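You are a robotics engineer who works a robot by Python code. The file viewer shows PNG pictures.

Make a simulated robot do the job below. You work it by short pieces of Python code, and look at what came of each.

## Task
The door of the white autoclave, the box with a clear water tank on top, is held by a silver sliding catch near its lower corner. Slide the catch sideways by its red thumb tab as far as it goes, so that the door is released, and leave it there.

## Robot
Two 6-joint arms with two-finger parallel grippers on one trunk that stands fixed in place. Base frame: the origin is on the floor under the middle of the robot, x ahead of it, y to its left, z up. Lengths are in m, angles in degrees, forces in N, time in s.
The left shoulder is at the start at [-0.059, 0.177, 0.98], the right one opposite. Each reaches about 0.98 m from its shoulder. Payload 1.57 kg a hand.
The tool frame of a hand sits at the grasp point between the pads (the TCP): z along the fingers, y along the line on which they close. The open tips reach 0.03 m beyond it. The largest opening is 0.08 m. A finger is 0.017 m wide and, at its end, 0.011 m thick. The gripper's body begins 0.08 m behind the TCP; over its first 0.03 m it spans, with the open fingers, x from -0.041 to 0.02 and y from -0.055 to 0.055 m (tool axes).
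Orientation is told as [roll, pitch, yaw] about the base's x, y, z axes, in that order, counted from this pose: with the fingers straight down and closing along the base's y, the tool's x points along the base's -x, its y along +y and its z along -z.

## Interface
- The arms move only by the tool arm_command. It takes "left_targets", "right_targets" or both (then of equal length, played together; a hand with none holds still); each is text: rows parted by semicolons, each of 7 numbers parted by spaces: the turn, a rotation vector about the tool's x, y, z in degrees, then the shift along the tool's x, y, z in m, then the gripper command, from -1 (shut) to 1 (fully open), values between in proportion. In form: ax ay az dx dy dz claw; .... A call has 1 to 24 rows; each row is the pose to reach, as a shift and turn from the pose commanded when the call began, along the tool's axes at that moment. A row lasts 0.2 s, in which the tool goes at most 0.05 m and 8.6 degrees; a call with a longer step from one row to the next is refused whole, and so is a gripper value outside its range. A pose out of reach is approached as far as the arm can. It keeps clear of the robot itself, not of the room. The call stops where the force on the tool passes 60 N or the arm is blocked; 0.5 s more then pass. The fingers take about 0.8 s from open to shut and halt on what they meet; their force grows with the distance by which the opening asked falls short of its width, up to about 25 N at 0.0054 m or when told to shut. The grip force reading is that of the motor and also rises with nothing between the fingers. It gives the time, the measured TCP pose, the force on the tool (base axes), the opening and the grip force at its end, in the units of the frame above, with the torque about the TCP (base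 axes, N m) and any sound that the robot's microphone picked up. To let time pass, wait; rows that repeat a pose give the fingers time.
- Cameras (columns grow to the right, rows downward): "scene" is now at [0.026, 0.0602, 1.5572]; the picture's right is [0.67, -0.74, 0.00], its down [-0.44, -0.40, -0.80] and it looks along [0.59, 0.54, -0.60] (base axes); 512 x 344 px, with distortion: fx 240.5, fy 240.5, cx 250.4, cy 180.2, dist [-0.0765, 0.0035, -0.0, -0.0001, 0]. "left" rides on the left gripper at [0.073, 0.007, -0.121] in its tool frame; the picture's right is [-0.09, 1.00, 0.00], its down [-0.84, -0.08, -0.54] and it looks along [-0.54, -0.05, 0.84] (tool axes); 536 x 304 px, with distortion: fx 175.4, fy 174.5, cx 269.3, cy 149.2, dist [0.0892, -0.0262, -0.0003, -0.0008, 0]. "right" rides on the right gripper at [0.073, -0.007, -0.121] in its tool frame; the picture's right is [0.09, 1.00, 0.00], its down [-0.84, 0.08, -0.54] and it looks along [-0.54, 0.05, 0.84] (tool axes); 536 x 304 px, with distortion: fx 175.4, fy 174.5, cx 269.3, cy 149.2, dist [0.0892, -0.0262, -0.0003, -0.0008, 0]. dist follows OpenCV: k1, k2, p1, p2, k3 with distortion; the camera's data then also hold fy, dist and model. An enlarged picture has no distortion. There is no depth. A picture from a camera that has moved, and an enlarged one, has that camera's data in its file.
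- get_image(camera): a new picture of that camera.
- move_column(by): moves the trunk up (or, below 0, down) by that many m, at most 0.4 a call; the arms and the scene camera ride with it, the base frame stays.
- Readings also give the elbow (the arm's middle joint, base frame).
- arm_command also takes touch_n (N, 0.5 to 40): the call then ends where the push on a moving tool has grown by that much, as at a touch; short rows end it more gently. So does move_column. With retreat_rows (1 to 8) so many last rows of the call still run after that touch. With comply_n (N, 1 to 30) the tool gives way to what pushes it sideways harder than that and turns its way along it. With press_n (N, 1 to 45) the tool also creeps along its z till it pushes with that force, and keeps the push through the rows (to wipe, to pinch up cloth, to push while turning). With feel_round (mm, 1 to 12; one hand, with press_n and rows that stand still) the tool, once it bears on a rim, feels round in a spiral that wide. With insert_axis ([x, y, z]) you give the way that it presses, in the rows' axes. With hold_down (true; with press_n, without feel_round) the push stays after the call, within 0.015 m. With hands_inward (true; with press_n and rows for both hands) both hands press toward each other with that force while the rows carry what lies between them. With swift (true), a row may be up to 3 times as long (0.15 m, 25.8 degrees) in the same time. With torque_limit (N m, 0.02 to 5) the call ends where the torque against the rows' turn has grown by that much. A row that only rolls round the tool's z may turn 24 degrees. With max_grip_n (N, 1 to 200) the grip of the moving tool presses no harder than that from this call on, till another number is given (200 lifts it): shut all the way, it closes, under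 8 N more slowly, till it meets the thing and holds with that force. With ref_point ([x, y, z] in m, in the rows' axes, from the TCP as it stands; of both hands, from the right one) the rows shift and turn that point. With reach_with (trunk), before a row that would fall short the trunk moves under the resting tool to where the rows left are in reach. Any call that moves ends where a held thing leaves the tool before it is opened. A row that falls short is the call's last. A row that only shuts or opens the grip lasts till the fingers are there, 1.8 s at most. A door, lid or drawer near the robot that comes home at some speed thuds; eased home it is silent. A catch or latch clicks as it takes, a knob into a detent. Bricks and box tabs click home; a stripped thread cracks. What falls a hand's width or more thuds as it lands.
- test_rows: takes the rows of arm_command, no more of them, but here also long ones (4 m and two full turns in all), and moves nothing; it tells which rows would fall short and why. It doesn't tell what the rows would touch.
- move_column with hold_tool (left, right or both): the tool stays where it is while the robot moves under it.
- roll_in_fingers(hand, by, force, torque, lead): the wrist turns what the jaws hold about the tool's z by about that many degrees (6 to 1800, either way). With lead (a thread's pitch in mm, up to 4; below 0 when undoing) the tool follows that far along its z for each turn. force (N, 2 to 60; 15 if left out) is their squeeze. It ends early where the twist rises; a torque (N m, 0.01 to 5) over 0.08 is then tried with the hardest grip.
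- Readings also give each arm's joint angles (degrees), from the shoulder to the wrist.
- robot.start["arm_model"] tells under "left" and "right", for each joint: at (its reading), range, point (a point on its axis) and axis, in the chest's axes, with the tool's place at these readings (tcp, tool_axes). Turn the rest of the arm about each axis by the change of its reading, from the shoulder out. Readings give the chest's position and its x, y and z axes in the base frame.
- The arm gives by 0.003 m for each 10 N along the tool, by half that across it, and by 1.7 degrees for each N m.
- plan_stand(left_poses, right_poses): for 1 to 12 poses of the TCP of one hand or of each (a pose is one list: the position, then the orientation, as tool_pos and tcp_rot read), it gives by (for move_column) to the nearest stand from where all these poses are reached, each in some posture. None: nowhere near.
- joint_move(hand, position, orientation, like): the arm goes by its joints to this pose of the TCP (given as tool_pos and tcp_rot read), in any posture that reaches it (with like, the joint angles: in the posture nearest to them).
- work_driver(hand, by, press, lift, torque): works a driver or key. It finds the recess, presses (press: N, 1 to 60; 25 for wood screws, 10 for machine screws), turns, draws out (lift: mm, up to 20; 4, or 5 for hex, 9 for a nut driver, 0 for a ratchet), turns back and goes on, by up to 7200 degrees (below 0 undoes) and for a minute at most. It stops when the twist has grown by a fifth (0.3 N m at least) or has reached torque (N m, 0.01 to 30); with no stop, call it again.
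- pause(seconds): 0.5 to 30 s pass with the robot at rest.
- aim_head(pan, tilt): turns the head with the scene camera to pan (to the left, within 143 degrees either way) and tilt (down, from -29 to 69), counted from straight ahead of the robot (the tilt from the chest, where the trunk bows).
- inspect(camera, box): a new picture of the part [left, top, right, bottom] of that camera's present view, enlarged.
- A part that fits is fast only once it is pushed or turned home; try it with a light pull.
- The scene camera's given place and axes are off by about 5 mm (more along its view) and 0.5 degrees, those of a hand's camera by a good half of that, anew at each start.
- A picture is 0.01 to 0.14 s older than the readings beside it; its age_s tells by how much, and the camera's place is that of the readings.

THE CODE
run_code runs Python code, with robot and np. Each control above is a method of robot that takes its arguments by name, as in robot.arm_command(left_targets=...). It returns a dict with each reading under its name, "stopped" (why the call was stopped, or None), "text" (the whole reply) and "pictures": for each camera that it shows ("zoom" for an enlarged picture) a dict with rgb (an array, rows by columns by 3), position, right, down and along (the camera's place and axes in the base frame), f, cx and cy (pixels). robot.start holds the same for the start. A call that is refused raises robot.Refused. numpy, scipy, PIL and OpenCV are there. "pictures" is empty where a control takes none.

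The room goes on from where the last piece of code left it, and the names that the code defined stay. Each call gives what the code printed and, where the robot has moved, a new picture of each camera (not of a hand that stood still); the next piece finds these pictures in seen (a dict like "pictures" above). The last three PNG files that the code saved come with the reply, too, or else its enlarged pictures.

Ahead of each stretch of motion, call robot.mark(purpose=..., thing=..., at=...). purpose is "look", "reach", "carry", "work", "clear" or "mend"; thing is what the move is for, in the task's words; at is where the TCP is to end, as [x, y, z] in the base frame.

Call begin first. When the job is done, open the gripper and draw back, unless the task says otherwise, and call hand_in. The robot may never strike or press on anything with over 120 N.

Request:
begin()

```text
The code runs in /workdir/runs/start0.
t: 0.0
left_tool_pos: [0.3071, 0.471, 1.1666]
left_tcp_rot: [0.0, 0.0, -0.1]
left_contact_force: [-0.5, -0.4, 0.3]
left_torque: [-0.03, -0.01, -0.01]
left_grip_width: 0.0801
left_finger_force: 0.0
left_joint angles: [44.4, 4.3, 0.0, 68.8, 6.1, 83.8, -44.7]
left_elbow: [0.0112, 0.1946, 1.3153]
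right_tool_pos: [0.4082, 0.0683, 1.2171]
right_tcp_rot: [0.0, 0.0, 0.1]
right_contact_force: [0.6, -0.5, 0.6]
right_torque: [0.02, 0.0, 0.01]
right_grip_width: 0.0798
right_finger_force: 0.1
right_joint angles: [-31.9, 19.6, 0.0, 51.3, -4.6, 82.6, 32.2]
right_elbow: [0.0867, -0.1155, 1.2895]
trunk travel left (down, up): [-0.264, 0.064]
chest position: [-0.0884, 0.0004, 0.9837]
chest axes: [[0.9885, 0.0004, -0.1511], [-0.0004, 1.0, 0.0], [0.1511, 0.0001, 0.9885]]
head pan, tilt: [42.0, 36.8]
at 0 s; pictures: scene, right, left
```

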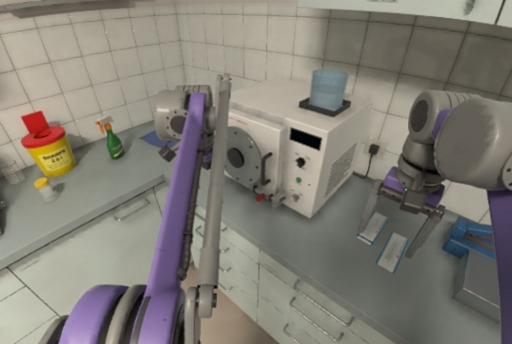

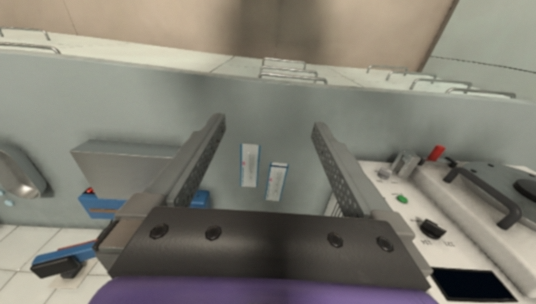

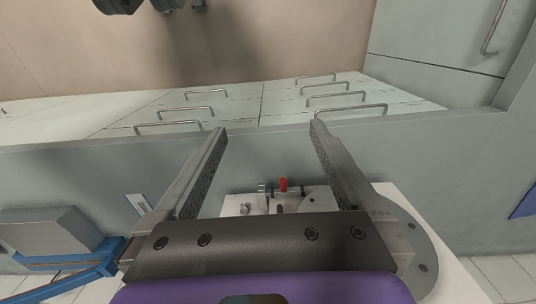

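```python
from PIL import Image
print(robot.start.keys())
for k,p in robot.start['pictures'].items():
    print(k,{a:b for a,b in p.items() if a!='rgb'})
z1=robot.inspect(camera='scene',box=[230,150,320,220])['pictures']['zoom']
z2=robot.inspect(camera='left',box=[235,160,335,220])['pictures']['zoom']
z3=robot.inspect(camera='right',box=[365,130,475,200])['pictures']['zoom']
for z in (z1,z2,z3): print(z['rgb'].shape,{a:b for a,b in z.items() if a!='rgb'})
print(robot.start['arm_model'])
```

```text
dict_keys(['stopped', 'text', 't', 'left_tool_pos', 'left_tcp_rot', 'left_contact_force', 'left_torque', 'left_grip_width', 'left_finger_force', 'left_joint angles', 'left_elbow', 'right_tool_pos', 'right_tcp_rot', 'right_contact_force', 'right_torque', 'right_grip_width', 'right_finger_force', 'right_joint angles', 'right_elbow', 'trunk travel left (down, up)', 'chest position', 'chest axes', 'head pan, tilt', 'pictures', 'arm_model'])
scene {'position': array([0.026 , 0.0602, 1.5572]), 'right': array([ 0.67  , -0.7423,  0.    ]), 'down': array([-0.4446, -0.4013, -0.8008]), 'along': array([ 0.5945,  0.5366, -0.5989]), 'f': 240.5, 'cx': 250.4, 'cy': 180.2, 'fy': 240.5, 'dist': array([-0.0765,  0.0035, -0.    , -0.0001,  0.    ]), 'model': 'radial', 'age_s': 0.034}
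right {'position': array([0.3332, 0.0601, 1.336 ]), 'right': array([-9.260e-02,  9.957e-01, -4.000e-04]), 'down': array([0.837 , 0.0781, 0.5416]), 'along': array([ 0.5394,  0.0498, -0.8406]), 'f': 175.4, 'cx': 269.3, 'cy': 149.2, 'fy': 174.5, 'dist': array([ 0.0892, -0.0262, -0.0003, -0.0008,  0.    ]), 'model': 'radial', 'age_s': 0.037}
left {'position': array([0.2342, 0.4793, 1.2879]), 'right': array([9.120e-02, 9.958e-01, 1.000e-04]), 'down': array([ 0.8366, -0.0766,  0.5425]), 'along': array([ 0.5402, -0.0494, -0.8401]), 'f': 175.4, 'cx': 269.3, 'cy': 149.2, 'fy': 174.5, 'dist': array([ 0.0892, -0.0262, -0.0003, -0.0008,  0.    ]), 'model': 'radial', 'age_s': 0.029}
(346, 512, 3) {'position': array([0.026 , 0.0602, 1.5572]), 'right': array([ 0.67  , -0.7423,  0.    ]), 'down': array([-0.4446, -0.4013, -0.8008]), 'along': array([ 0.5945,  0.5366, -0.5989]), 'f': 1177.1, 'cx': 134.1, 'cy': 148.8, 'age_s': 0.034}
(306, 536, 3) {'position': array([0.2342, 0.4793, 1.2879]), 'right': array([9.120e-02, 9.958e-01, 1.000e-04]), 'down': array([ 0.8366, -0.0766,  0.5425]), 'along': array([ 0.5402, -0.0494, -0.8401]), 'f': 904.3, 'cx': 188.5, 'cy': -55.5, 'age_s': 0.029}
(306, 536, 3) {'position': array([0.3332, 0.0601, 1.336 ]), 'right': array([-9.260e-02,  9.957e-01, -4.000e-04]), 'down': array([0.837 , 0.0781, 0.5416]), 'along': array([ 0.5394,  0.0498, -0.8406]), 'f': 784.2, 'cx': -371.2, 'cy': 84.0, 'age_s': 0.037}
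{'left': {'at': [44.44, 4.28, 0.0, 68.8, 6.11, 83.81, -44.75], 'range': [[-129.0, 129.0], [-52.0, 84.0], [0.0, 0.0], [28.0, 167.0], [-164.0, 164.0], [-115.0, 115.0], [-172.0, 172.0]], 'point': [[0.03, 0.1766, -0.1619], [0.03, 0.1766, 0.0], [0.0355, 0.1819, 0.1027], [0.0483, 0.1945, 0.3422], [0.2592, 0.4013, 0.4568], [0.3306, 0.4713, 0.4568], [0.3404, 0.4713, 0.3925]], 'axis': [[0.0, 0.0, 1.0], [0.0, 0.0, 0.0], [0.0, 0.0, 0.0], [0.0, 0.0, 0.0], [-0.714, -0.7002, 0.0], [-0.6962, 0.7099, -0.1064], [-0.1511, 0.0, 0.9885]], 'slides': [False, False, False, False, False, False, False], 'tcp': [0.3638, 0.4713, 0.2393], 'tool_axes': [[-0.9885, -0.0004, -0.1511], [-0.0004, 1.0, -0.0001], [0.1511, 0.0, -0.9885]]}, 'right': {'at': [-31.89, 19.57, 0.0, 51.27, -4.62, 82.6, 32.16], 'range': [[-129.0, 129.0], [-52.0, 84.0], [0.0, 0.0], [28.0, 167.0], [-164.0, 164.0], [-115.0, 115.0], [-172.0, 172.0]], 'point': [[0.03, -0.1766, -0.1619], [0.03, -0.1766, 0.0], [0.0593, -0.1583, 0.097], [0.1276, -0.1158, 0.3234], [0.3374, 0.0147, 0.5216], [0.4223, 0.0676, 0.5216], [0.4322, 0.0676, 0.4574]], 'axis': [[0.0, 0.0, -1.0], [0.0, 0.0, 0.0], [0.0, 0.0, 0.0], [0.0, 0.0, 0.0], [0.849, 0.5283, 0.0], [-0.5266, 0.8463, -0.0806], [0.1516, 0.0002, -0.9884]], 'slides': [False, False, False, False, False, False, False], 'tcp': [0.4557, 0.0676, 0.3041], 'tool_axes': [[-0.9884, -0.0005, -0.1516], [-0.0005, 1.0, 0.0001], [0.1516, 0.0002, -0.9884]]}}
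at 0 s; pictures: 002_zoom.png, 003_zoom.png, 004_zoom.png
```

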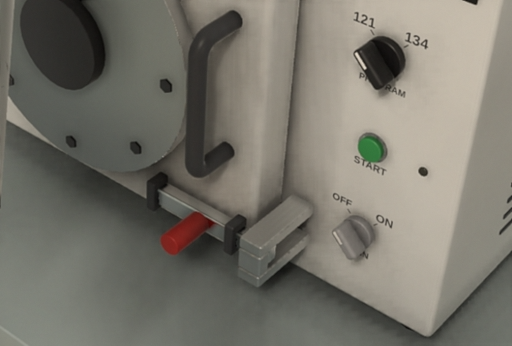

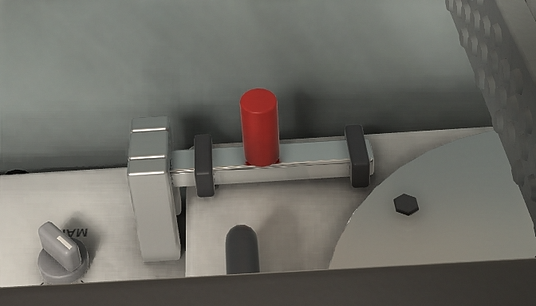

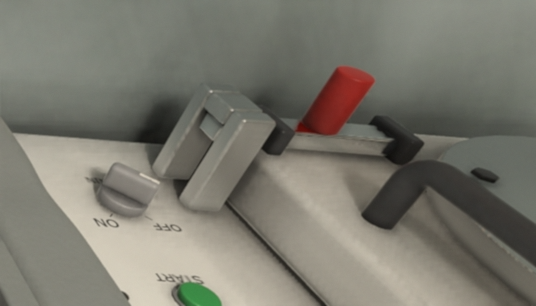

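```python
a=robot.inspect(camera='scene',box=[248,175,293,205])['pictures']['zoom']
b=robot.inspect(camera='left',box=[255,171,309,202])['pictures']['zoom']
c=robot.inspect(camera='right',box=[405,138,462,171])['pictures']['zoom']
for z in (a,b,c): print(z['rgb'].shape,z['f'],z['cx'],z['cy'])
for n,z in zip('abc',(a,b,c)):
    im=Image.fromarray(z['rgb']); im.resize((im.width*2,im.height*2),Image.BICUBIC).save(f'{n}.png')
```

```text
(346, 512, 3) 2728.7 27.3 61.3
(306, 536, 3) 1741.4 142.7 -216.9
(306, 536, 3) 1689.4 -1233.1 103.5
at 0 s; pictures: a.png, b.png, c.png
```

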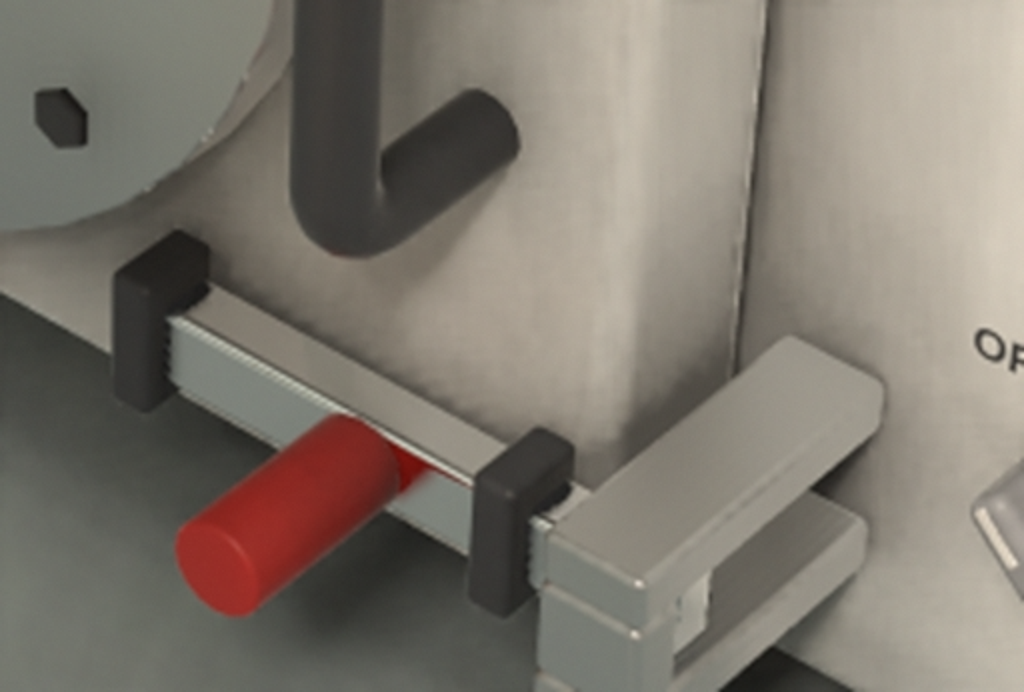

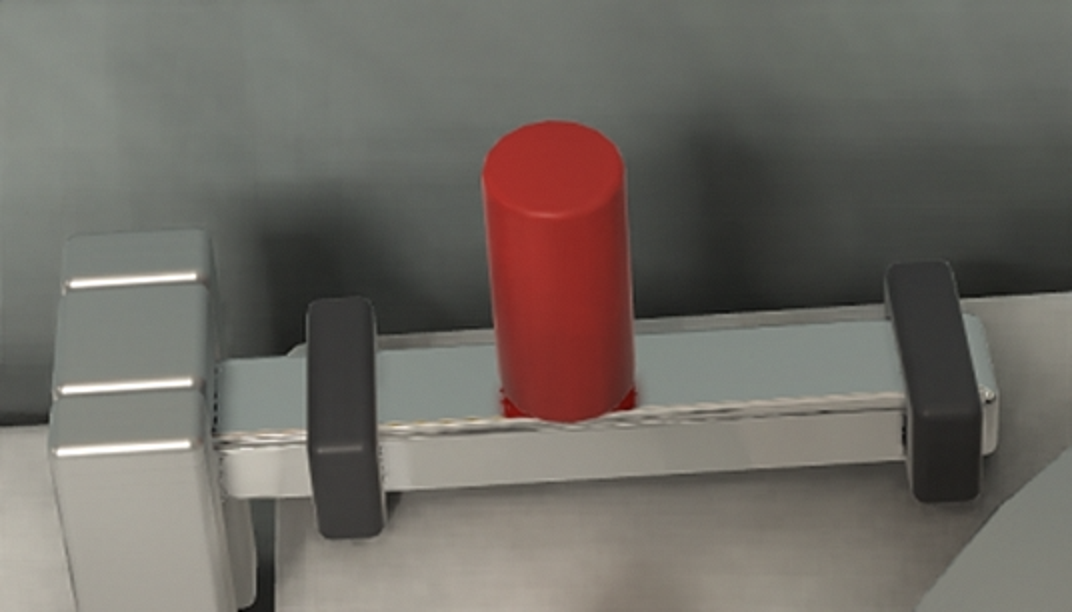

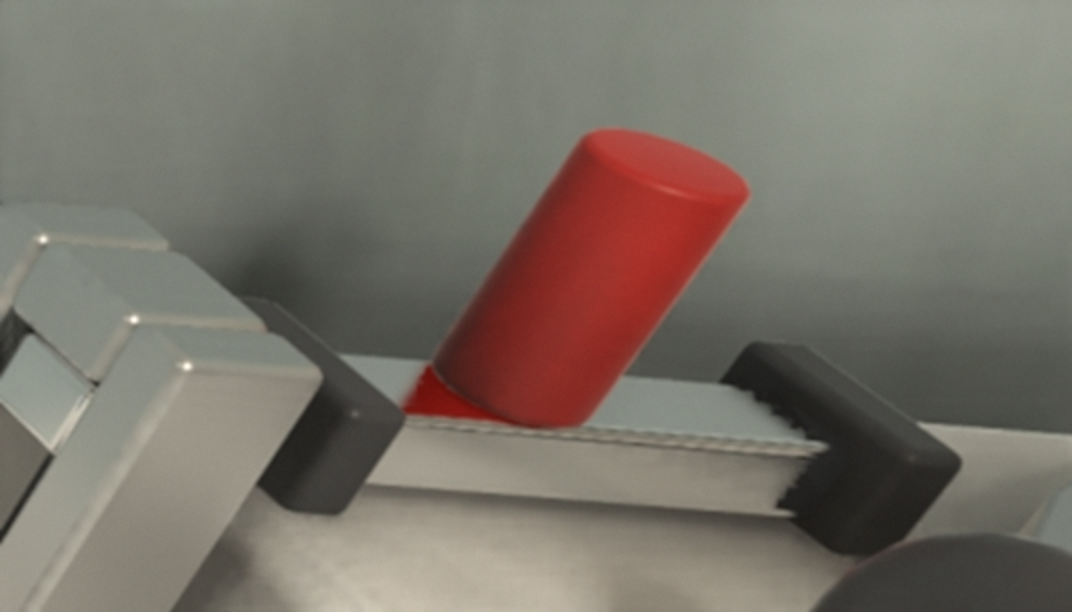

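```python
def ray(z,u,v,s=1):
    u=(u+0.5)/s-0.5; v=(v+0.5)/s-0.5
    d=z['along']+z['right']*(u-z['cx'])/z['f']+z['down']*(v-z['cy'])/z['f']
    return np.array(z['position']),d/np.linalg.norm(d)
def tri(rs):
    A=np.zeros((3,3));B=np.zeros(3)
    for p,d in rs:
        M=np.eye(3)-np.outer(d,d);A+=M;B+=M@p
    x=np.linalg.solve(A,B)
    return x,[round(float(np.linalg.norm(np.cross(x-p,d)))*1000,1) for p,d in rs]
np.set_printoptions(precision=4,suppress=True)
pts={'tip':((216,568),(553,170),(667,165)),
'base':((355,466),(568,372),(516,388)),
'keeper top front right':((640,585),(60,451),(186,367)),
'keeper top front left':((550,533),(198,443),(321,373)),
'guideR top front right':((503,494),(313,452),(355,413)),
'guideL top front right':((143,291),(918,414),(903,461)),
'guideL top front left':((115,273),(977,412),(960,461)),
}
P={}
for k,v in pts.items():
    rs=[ray(z,*uv,2) for z,uv in zip((a,b,c),v)]
    P[k]=tri(rs)[0]
    print(k,tri(rs),'hands',tri(rs[1:]))
print('handle base',tri([ray(z1,224,152),ray(z3,379,217)]))
print('handle corner',tri([ray(z1,196,168),ray(z2,242,238),ray(z3,425,174)]))
print('main knob',tri([ray(z1,347,241),ray(z2,58,243),ray(z3,131,178)]))
print('bolt',tri([ray(z1,136,148),ray(z2,405,204),ray(z3,485,175)]))
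z4=robot.inspect(camera='scene',box=[170,60,400,260])['pictures']['zoom']
```

```text
tip (array([0.5297, 0.4839, 0.9702]), [5.4, 1.4, 4.9]) hands (array([0.528 , 0.4846, 0.9678]), [2.3, 2.3])
base (array([0.5648, 0.4842, 0.97  ]), [5.1, 1.3, 4.5]) hands (array([0.5631, 0.4848, 0.968 ]), [2.0, 2.0])
keeper top front right (array([0.5556, 0.4207, 0.987 ]), [6.0, 1.7, 4.9]) hands (array([0.5534, 0.4215, 0.9849]), [2.0, 2.0])
keeper top front left (array([0.5547, 0.4378, 0.9879]), [6.2, 1.7, 5.2]) hands (array([0.5525, 0.4387, 0.9857]), [2.2, 2.2])
guideR top front right (array([0.563 , 0.4518, 0.9827]), [5.5, 1.2, 4.8]) hands (array([0.5613, 0.4521, 0.9803]), [2.1, 2.1])
guideL top front right (array([0.5629, 0.5275, 0.9833]), [5.6, 1.2, 4.5]) hands (array([0.5615, 0.5275, 0.9808]), [1.8, 1.8])
guideL top front left (array([0.5624, 0.5343, 0.9839]), [5.8, 1.2, 4.9]) hands (array([0.5607, 0.5346, 0.9813]), [2.1, 2.1])
handle base (array([0.5726, 0.4669, 1.0409]), [5.0, 5.0])
handle corner (array([0.5449, 0.473 , 1.0383]), [6.2, 2.3, 4.0])
main knob (array([0.6026, 0.3781, 0.9864]), [7.6, 1.8, 6.3])
bolt (array([0.5635, 0.5471, 1.0089]), [6.0, 1.7, 4.5])
at 0 s; pictures: 008_zoom.png
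```

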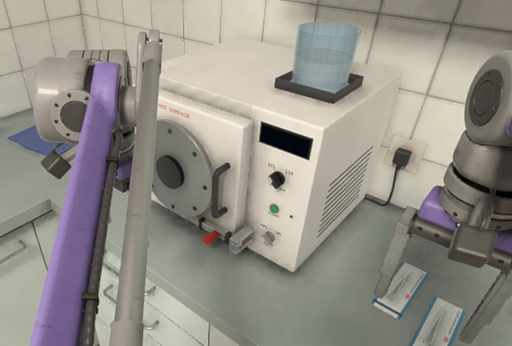

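```python
from scipy.spatial.transform import Rotation as Rot, Slerp
import cv2
R0=np.diag([-1.,1,-1])
def Rof(rpy): return Rot.from_euler('xyz',rpy,degrees=True).as_matrix()@R0
def rawray(p,u,v):
    K=np.array([[p['f'],0,p['cx']],[0,p['fy'],p['cy']],[0,0,1]])
    x,y=cv2.undistortPoints(np.array([[[u,v]]],float),K,np.array(p['dist']))[0,0]
    d=p['along']+x*p['right']+y*p['down'];return p['position'],d/np.linalg.norm(d)
S=robot.start['pictures']
print('packet',tri([rawray(S['scene'],392,252),rawray(S['right'],249,165)]))
print('packet2',tri([rawray(S['scene'],373,228),rawray(S['right'],276,182)]))
def hit(r,ax,val): p,d=r; return p+d*(val-p[ax])/d[ax]
print('counter edge',hit(rawray(S['left'],268,128),2,0.91))
def rows(p0,Rs,poses):
    out=[]
    for p,R,g in poses:
        rv=Rot.from_matrix(Rs.T@R).as_rotvec(degrees=True); d=Rs.T@(np.array(p)-p0)
        out.append(' '.join(f'{x:.5f}' for x in [*rv,*d,g]))
    return '; '.join(out)
p0=np.array(robot.start['left_tool_pos']);Rs=Rof(robot.start['left_tcp_rot'])
Rg=Rof([0,-55,0]); print(Rg)
grasp=np.array([0.525,0.4845,0.980])
pre=grasp-0.055*Rg[:,2]
sl=Slerp([0,1],Rot.from_matrix([Rs,Rg]))
N=11
poses=[]
for i in range(1,N+1):
    t=i/N;s=t*t*(3-2*t)
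    poses.append((p0+(pre-p0)*s,sl(s).as_matrix(),1-0.9*s))
appr=rows(p0,Rs,poses)
print(pre)
print(robot.test_rows(left_targets=rows(p0,Rs,poses+[(grasp,Rg,0.1),(grasp+[0,0.04,0],Rg,0.1)]))['text'])
```

```text
packet (array([0.6105, 0.0336, 0.9854]), [0.8, 0.8])
packet2 (array([0.6467, 0.1077, 1.0025]), [1.5, 1.5])
counter edge [0.4169 0.4595 0.91  ]
[[-0.5736  0.      0.8192]
 [ 0.      1.      0.    ]
 [-0.8192  0.     -0.5736]]
[0.4799 0.4845 1.0115]
every row is in reach
at 0 s; pictures: scene
```

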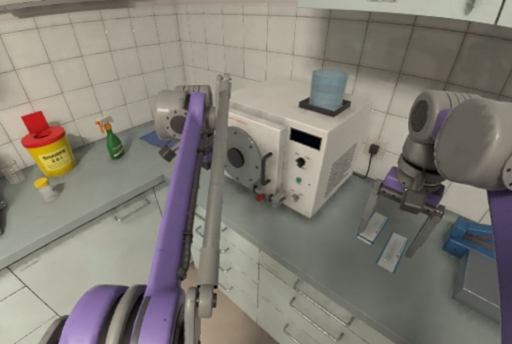

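```python
for x in (0.60,0.61,0.62,0.63):
    print(x,hit(ray(z1,428,337),0,x),hit(ray(z2,60,171),0,x),hit(ray(z3,100,140),0,x))
for z in (0.88,0.90,0.92,0.94):
    print(z,hit(rawray(S['left'],268,128),2,z),hit(rawray(S['scene'],300,277),2,z),hit(rawray(S['right'],268,82),2,z))
print(appr)
for i in range(1,len(poses)):
    print(np.linalg.norm(poses[i][0]-poses[i-1][0]),Rot.from_matrix(poses[i-1][1].T@poses[i][1]).magnitude()*57.3)
```

```text
0.6 [0.6    0.2988 0.9531] [0.6    0.375  0.9383] [0.6    0.381  0.9422]
0.61 [0.61   0.3029 0.9426] [0.61   0.3721 0.9287] [0.61   0.393  0.9275]
0.62 [0.62   0.3071 0.932 ] [0.62   0.3693 0.9191] [0.62   0.405  0.9127]
0.63 [0.63   0.3113 0.9215] [0.63   0.3664 0.9096] [0.63  0.417 0.898]
0.88 [0.4314 0.4579 0.88  ] [0.4303 0.2187 0.88  ] [0.4298 0.0657 0.88  ]
0.9 [0.4218 0.459  0.9   ] [0.4183 0.214  0.9   ] [0.4256 0.0655 0.9   ]
0.92 [0.4121 0.46   0.92  ] [0.4064 0.2093 0.92  ] [0.4214 0.0652 0.92  ]
0.94 [0.4024 0.4611 0.94  ] [0.3945 0.2047 0.94  ] [0.4171 0.065  0.94  ]
-0.00112 -1.28099 -0.00215 -0.00403 0.00032 0.00361 0.97904; -0.00418 -4.79339 -0.00804 -0.01506 0.00120 0.01351 0.92156; -0.00876 -10.04132 -0.01683 -0.03155 0.00252 0.02831 0.83569; -0.01442 -16.52892 -0.02771 -0.05194 0.00415 0.04660 0.72953; -0.02073 -23.76032 -0.03983 -0.07466 0.00596 0.06698 0.61119; -0.02726 -31.23966 -0.05237 -0.09816 0.00784 0.08807 0.48881; -0.03357 -38.47106 -0.06449 -0.12089 0.00965 0.10846 0.37047; -0.03923 -44.95867 -0.07537 -0.14127 0.01128 0.12675 0.26431; -0.04381 -50.20660 -0.08417 -0.15776 0.01260 0.14154 0.17844; -0.04688 -53.71899 -0.09005 -0.16880 0.01348 0.15144 0.12096; -0.04800 -54.99999 -0.09220 -0.17282 0.01380 0.15505 0.10000
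0.014853829617931396 3.5126607754442833
0.022193368958556173 5.248328452722638
0.027435897059002453 6.488091079350037
0.030581413919270377 7.231948655326459
0.031629919539359605 7.479901180651958
0.030581413919270377 7.2319486553264785
0.027435897059002602 6.488091079350025
0.022193368958556215 5.248328452722636
0.014853829617931436 3.5126607754442856
0.005417279037127813 1.281088047514978
at 0 s; pictures: none, as the robot has not moved
```

```python
robot.mark(purpose='reach',thing='red thumb tab of the sliding catch',at=grasp.tolist())
r=robot.arm_command(left_targets=appr)
print(r['text'])
L=robot.get_image(camera='left')['pictures']['left']
def proj(p,X):
    d=np.array(X)-p['position'];v=np.array([d@p['right'],d@p['down'],d@p['along']])
    K=np.array([[p['f'],0,p['cx']],[0,p.get('fy',p['f']),p['cy']],[0,0,1]])
    return cv2.projectPoints(v[None],np.zeros(3),np.zeros(3),K,np.array(p.get('dist',np.zeros(5)),float))[0][0,0]
u,v=proj(L,P['tip']);print(u,v)
d1=robot.inspect(camera='left',box=[int(u-90),int(v-45),int(u+90),int(v+57)])['pictures']['zoom']
print(d1['f'],d1['cx'],d1['cy'],proj(d1,P['tip'])*2,proj(d1,P['base'])*2)
im=Image.fromarray(d1['rgb']); im.resize((im.width*2,im.height*2),Image.BICUBIC).save('d1.png')
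s1=robot.inspect(camera='scene',box=[200,140,320,220])['pictures']['zoom']
im=Image.fromarray(s1['rgb']); im.resize((im.width*2,im.height*2),Image.BICUBIC).save('s1.png')
```

```text
t: 2.6
left_tool_pos: [0.4804, 0.4837, 1.0111]
left_tcp_rot: [0.3, -54.9, -0.2]
left_contact_force: [0.3, 0.1, -0.7]
left_torque: [0.03, -0.03, -0.03]
left_grip_width: 0.044
left_finger_force: 0.1
left_joint angles: [42.9, 10.4, 0.0, 113.7, 53.8, 49.0, -64.5]
left_elbow: [0.0367, 0.2182, 1.3096]
right_tool_pos: [0.4083, 0.0683, 1.2171]
right_tcp_rot: [0.0, 0.0, 0.1]
right_contact_force: [0.7, 0.6, -0.1]
right_torque: [0.01, 0.0, 0.01]
right_grip_width: 0.0798
right_finger_force: 0.0
right_joint angles: [-31.9, 19.6, 0.0, 51.3, -4.6, 82.6, 32.2]
right_elbow: [0.0867, -0.1155, 1.2895]
left joints allow a turn about the tool's z of: [100.0, -230.0]
trunk travel left (down, up): [-0.264, 0.064]
chest position: [-0.0884, 0.0004, 0.9837]
chest axes: [[0.9885, 0.0, -0.1512], [0.0, 1.0, 0.0], [0.1512, 0.0, 0.9885]]
head pan, tilt: [42.0, 36.8]
267.37913071104055 108.88119003256827
532.6 274.1 257.9 [536.6354 270.8765] [548.5529 313.5874]
at 3 s; pictures: scene, left, d1.png, s1.png
```

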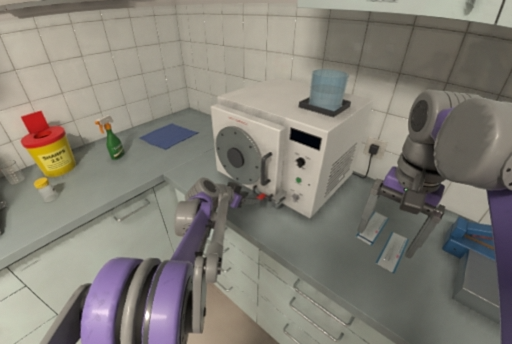

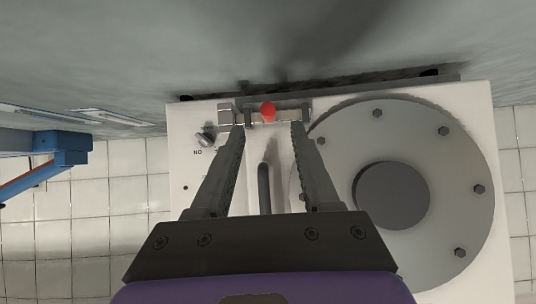

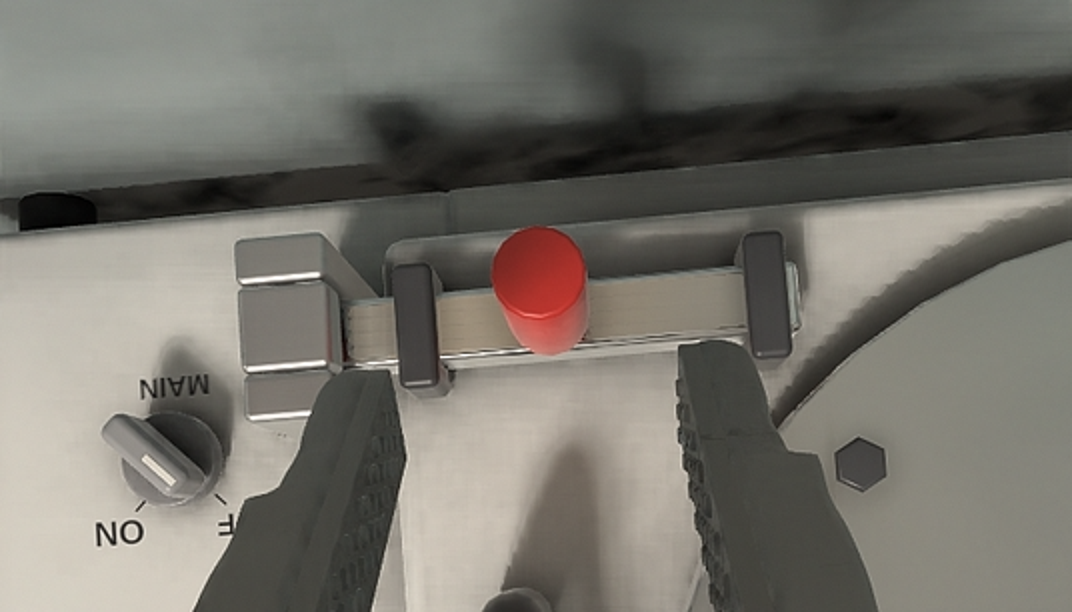

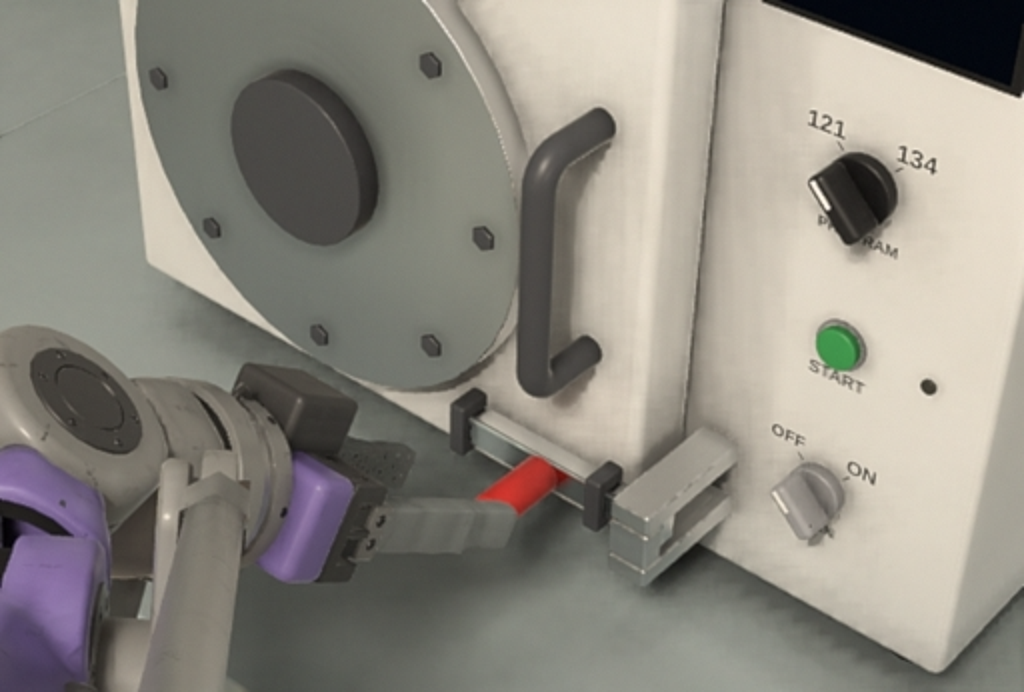

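```python
m={'tip':(539,272),'keeper top front right':(248,418),'guideR top front right':(402,387),'guideL top front right':(755,357),'guideL top front left':(790,354),'base':(548,313)}
for k,uv in m.items():
    print(k,tri([ray(b,*pts[k][1],2),ray(d1,*uv,2)]))
# finger tips seen by the camera
Rm=Rof(r['left_tcp_rot']);pm=np.array(r['left_tool_pos'])
for sy in (-1,1):
    print(proj(d1,pm+Rm@np.array([0.0085,sy*0.022,0.03]))*2, proj(d1,pm+Rm@np.array([-0.0085,sy*0.022,0.03]))*2)
```

```text
tip (array([0.5283, 0.4847, 0.9708]), [0.4, 0.4])
keeper top front right (array([0.5522, 0.4222, 0.9887]), [0.2, 0.2])
guideR top front right (array([0.5607, 0.4526, 0.9836]), [0.2, 0.2])
guideL top front right (array([0.5611, 0.5269, 0.9835]), [0.8, 0.8])
guideL top front left (array([0.5616, 0.5342, 0.9834]), [0.8, 0.8])
base (array([0.5637, 0.4847, 0.97  ]), [0.7, 0.7])
[387.8889 339.6988] [406.2193 437.4412]
[677.1465 314.8198] [680.0387 415.2383]
at 3 s; pictures: none, as the robot has not moved
```

```python
grasp=np.array([0.526,0.4847,0.980])
ps=[(pm+(grasp-pm)*s,Rg,g) for s,g in ((0.25,0.1),(0.65,0.0),(0.92,-0.1),(1,-0.2),(1,-1))]
r=robot.arm_command(left_targets=rows(pm,Rm,ps))
print(r['text'])
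L=r['pictures'].get('left') or robot.get_image(camera='left')['pictures']['left']
def shots():
    d=robot.inspect(camera='left',box=[160,80,380,204])['pictures']['zoom']
    im=Image.fromarray(d['rgb']); im.resize((im.width*2,im.height*2),Image.BICUBIC).save('d.png')
    s=robot.inspect(camera='scene',box=[215,155,305,215])['pictures']['zoom']
    im=Image.fromarray(s['rgb']); im.resize((im.width*2,im.height*2),Image.BICUBIC).save('s.png')
    return d,s
d2,s2=shots()
```

```text
t: 4.2
left_tool_pos: [0.5273, 0.4856, 0.9807]
left_tcp_rot: [-0.5, -55.1, 0.2]
left_contact_force: [0.5, -0.1, -0.2]
left_torque: [0.03, 0.01, 0.01]
left_grip_width: 0.0172
left_finger_force: 24.6
left_joint angles: [39.2, 18.2, 0.0, 116.3, 52.2, 46.1, -61.5]
left_elbow: [0.0733, 0.2439, 1.2896]
right_tool_pos: [0.4082, 0.0682, 1.2171]
right_tcp_rot: [0.0, 0.0, 0.0]
right_contact_force: [-0.2, 1.0, 0.2]
right_torque: [-0.02, -0.02, -0.02]
right_grip_width: 0.0798
right_finger_force: 0.1
right_joint angles: [-31.9, 19.6, 0.0, 51.3, -4.6, 82.6, 32.2]
right_elbow: [0.0867, -0.1155, 1.2895]
left joints allow a turn about the tool's z of: [110.0, -230.0]
trunk travel left (down, up): [-0.264, 0.064]
chest position: [-0.0885, 0.0004, 0.9837]
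chest axes: [[0.9885, 0.0, -0.1511], [0.0, 1.0, 0.0], [0.1511, 0.0, 0.9885]]
head pan, tilt: [42.0, 36.8]
at 4 s; pictures: scene, left, d.png, s.png
```

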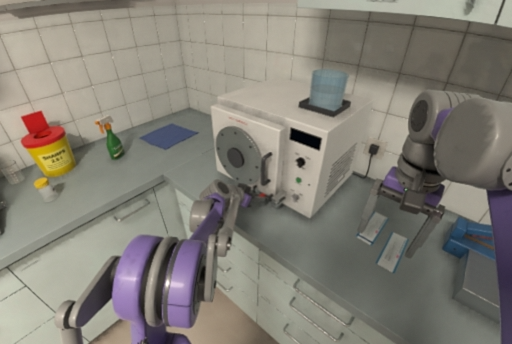

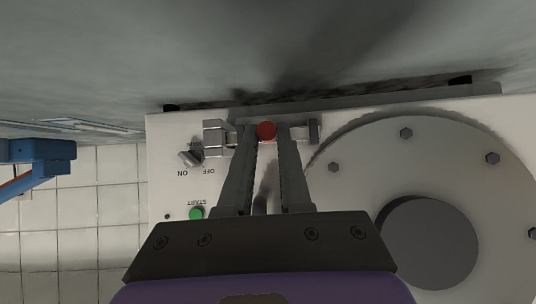

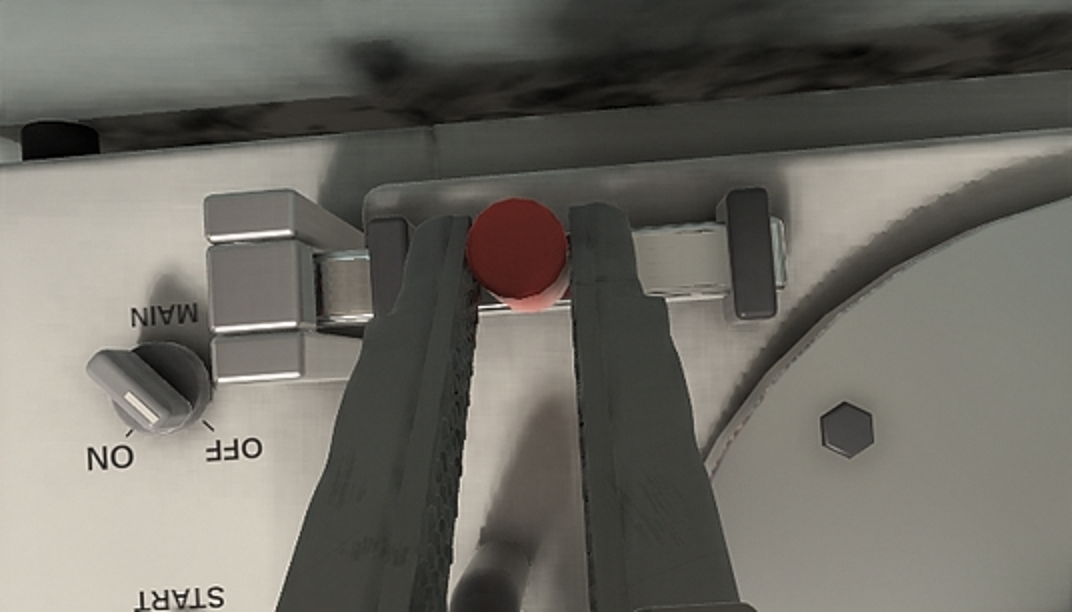

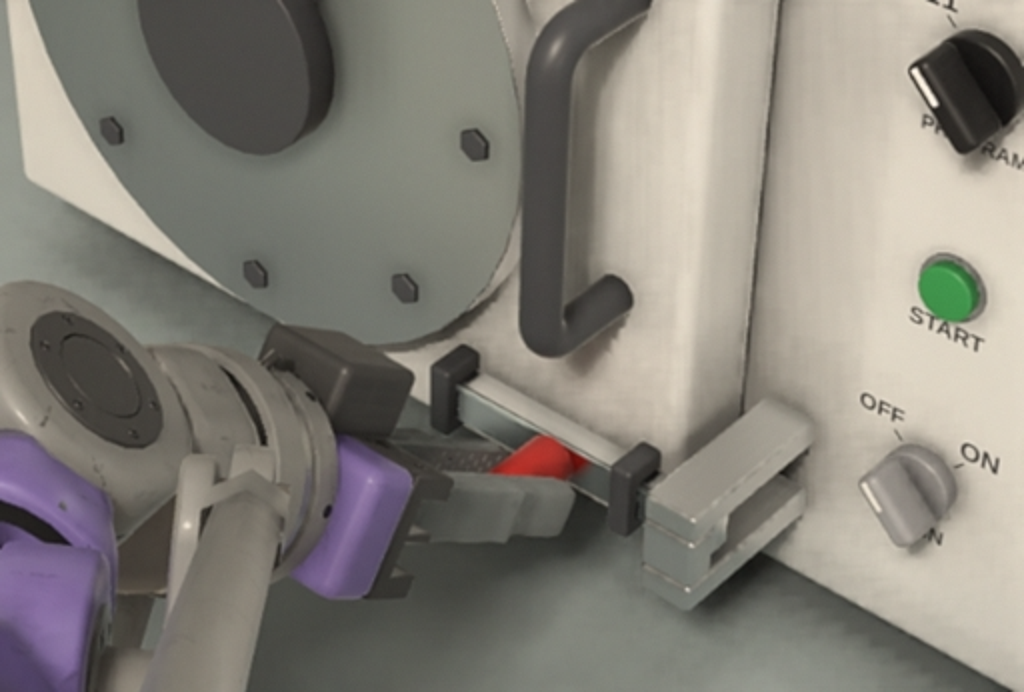

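```python
robot.mark(purpose='work',thing='silver sliding catch, by its red thumb tab',at=(grasp+[0,0.033,0]).tolist())
ys=np.cumsum([0.002,0.003,0.004,0.004,0.004,0.003]+[0.002]*9)
r=robot.arm_command(left_targets='; '.join(f'0 0 0 0 {y:.4f} 0 -1' for y in ys),touch_n=14)
print(r['stopped']);print(r['text'])
d3,s3=shots()
```

```text
stopped in row 15 (left hand): the force on the tool changed by as much as was asked; the commanded pose now lies on the row's line, as far along as the tool got
t: 7.9
left_tool_pos: [0.5258, 0.5177, 0.9787]
left_tcp_rot: [-0.7, -55.2, 0.4]
left_contact_force: [-1.2, -4.5, 0.1]
left_torque: [-0.08, -0.1, -0.07]
left_grip_width: 0.0172
left_finger_force: 25.3
left_joint angles: [42.1, 21.5, 0.0, 115.0, 54.0, 48.7, -63.9]
left_elbow: [0.083, 0.2611, 1.2804]
right_tool_pos: [0.4091, 0.0665, 1.2171]
right_tcp_rot: [0.0, 0.0, 0.1]
right_contact_force: [0.2, -0.5, 0.7]
right_torque: [-0.02, -0.02, 0.0]
right_grip_width: 0.0798
right_finger_force: 0.0
right_joint angles: [-31.9, 19.6, 0.0, 51.3, -4.6, 82.6, 32.2]
right_elbow: [0.0867, -0.1155, 1.2895]
left joints allow a turn about the tool's z of: [100.0, -230.0]
trunk travel left (down, up): [-0.264, 0.064]
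chest position: [-0.0885, -0.0001, 0.9837]
chest axes: [[0.9885, 0.0001, -0.1511], [0.0, 1.0, 0.0005], [0.1511, -0.0005, 0.9885]]
head pan, tilt: [42.0, 36.8]
stopped in row 15 (left hand): the force on the tool changed by as much as was asked; the commanded pose now lies on the row's line, as far along as the tool got
at 8 s; pictures: scene, left, d.png, s.png
```

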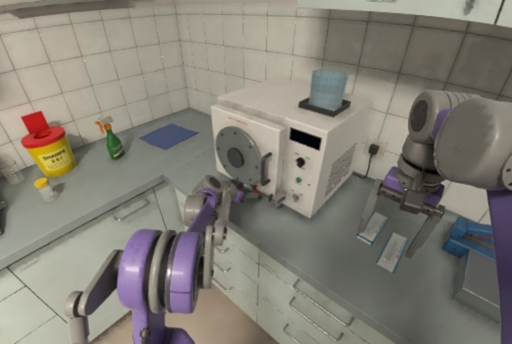

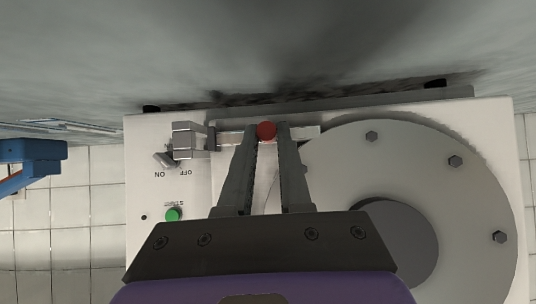

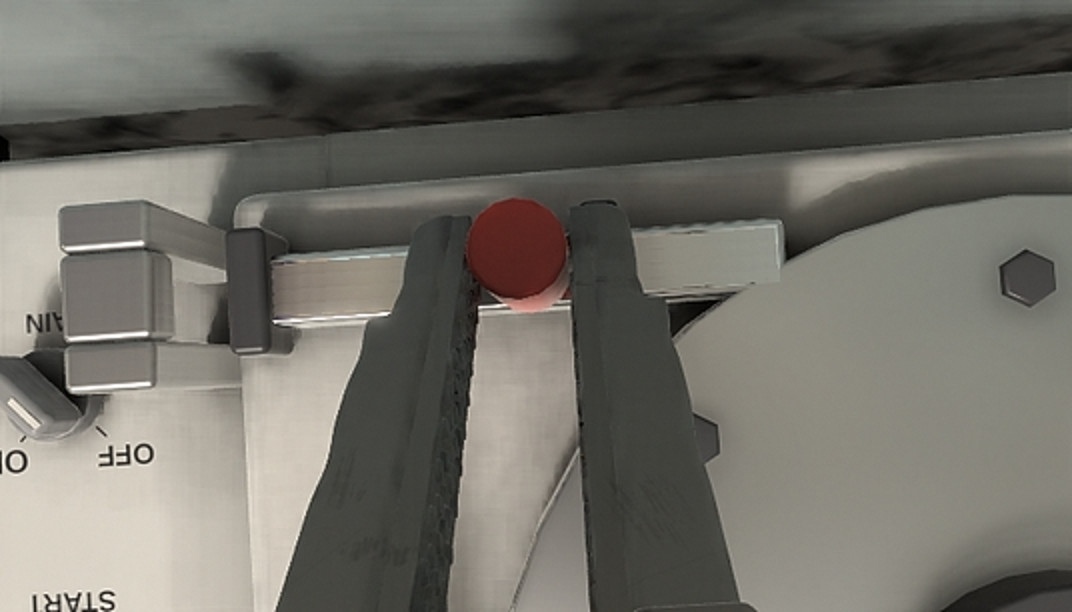

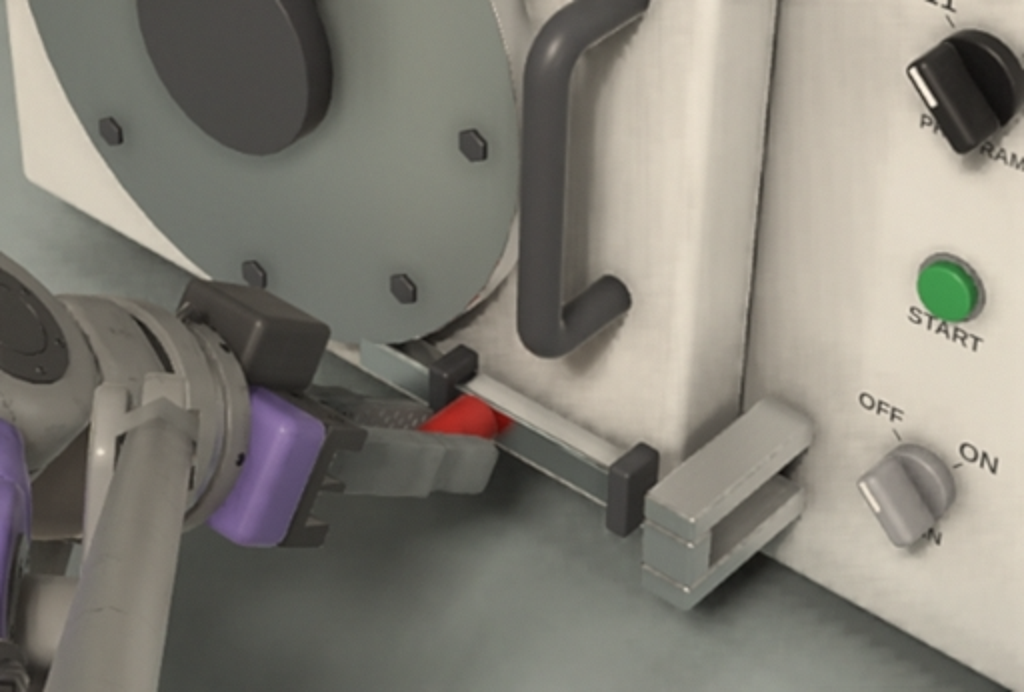

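```python
pm=np.array(r['left_tool_pos'])
robot.mark(purpose='clear',thing='red thumb tab of the sliding catch',at=(pm-0.13*Rg[:,2]).tolist())
seq=[(0,-0.1),(0.008,0.0),(0.03,0.2),(0.06,0.6),(0.095,1),(0.12,1),(0.13,1)]
r=robot.arm_command(left_targets='; '.join(f'0 0 0 0 0 {-z:.4f} {g}' for z,g in seq))
print(r['stopped']);print(r['text'])
d4=robot.inspect(camera='left',box=[200,65,320,133])['pictures']['zoom']
im=Image.fromarray(d4['rgb']); im.resize((im.width*2,im.height*2),Image.BICUBIC).save('d.png')
s4=robot.inspect(camera='scene',box=[236,170,296,210])['pictures']['zoom']
im=Image.fromarray(s4['rgb']); im.resize((im.width*2,im.height*2),Image.BICUBIC).save('s.png')
print(proj(d4,[0.5283,0.4847+0.032,0.9708])*2)
```

```text
None
t: 10.4
left_tool_pos: [0.4187, 0.5189, 1.0545]
left_tcp_rot: [-0.6, -55.1, 0.7]
left_contact_force: [-0.1, 0.0, -0.2]
left_torque: [-0.01, 0.03, 0.02]
left_grip_width: 0.0798
left_finger_force: 0.1
left_joint angles: [52.4, 5.2, 0.0, 108.2, 58.2, 57.0, -70.8]
left_elbow: [0.014, 0.201, 1.3144]
right_tool_pos: [0.4082, 0.0686, 1.216]
right_tcp_rot: [0.0, 0.0, 0.1]
right_contact_force: [-0.7, -0.3, -0.3]
right_torque: [0.03, 0.03, 0.03]
right_grip_width: 0.0798
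right_finger_force: 0.1
right_joint angles: [-31.9, 19.6, 0.0, 51.3, -4.6, 82.6, 32.2]
right_elbow: [0.0867, -0.1155, 1.2895]
left joints allow a turn about the tool's z of: [100.0, -240.0]
trunk travel left (down, up): [-0.264, 0.064]
chest position: [-0.0884, 0.0005, 0.9837]
chest axes: [[0.9885, 0.0, -0.1512], [0.0, 1.0, -0.0001], [0.1512, 0.0001, 0.9885]]
head pan, tilt: [42.0, 36.8]
[600.8016 226.5027]
at 10 s; pictures: scene, left, d.png, s.png
```

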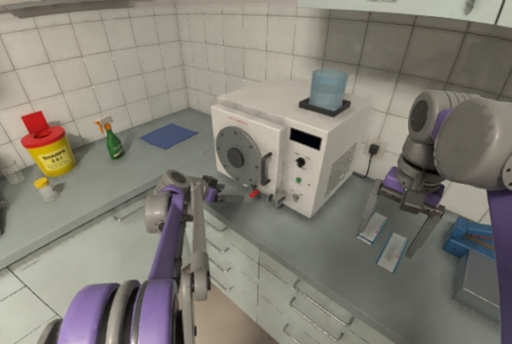

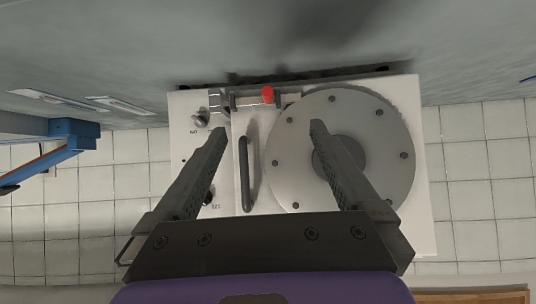

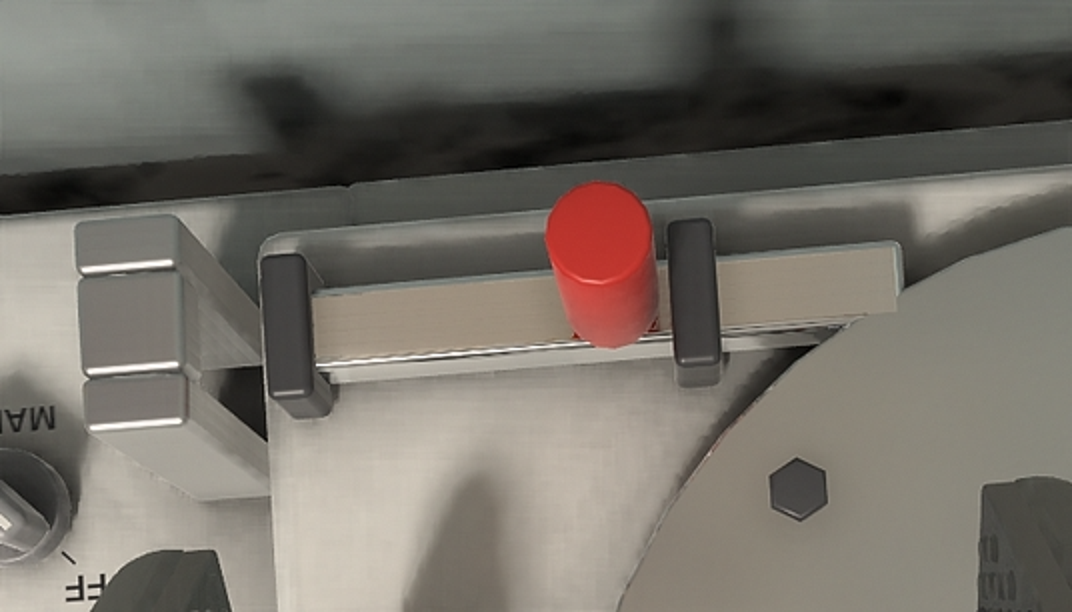

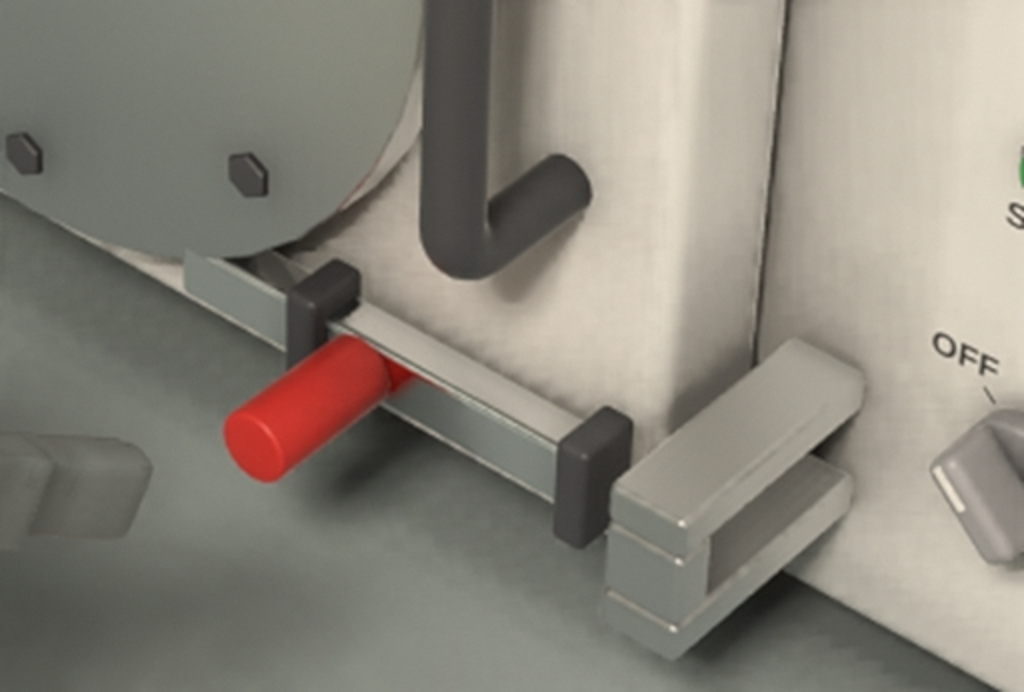

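Request:
hand_in()

```text
Handed in.
```

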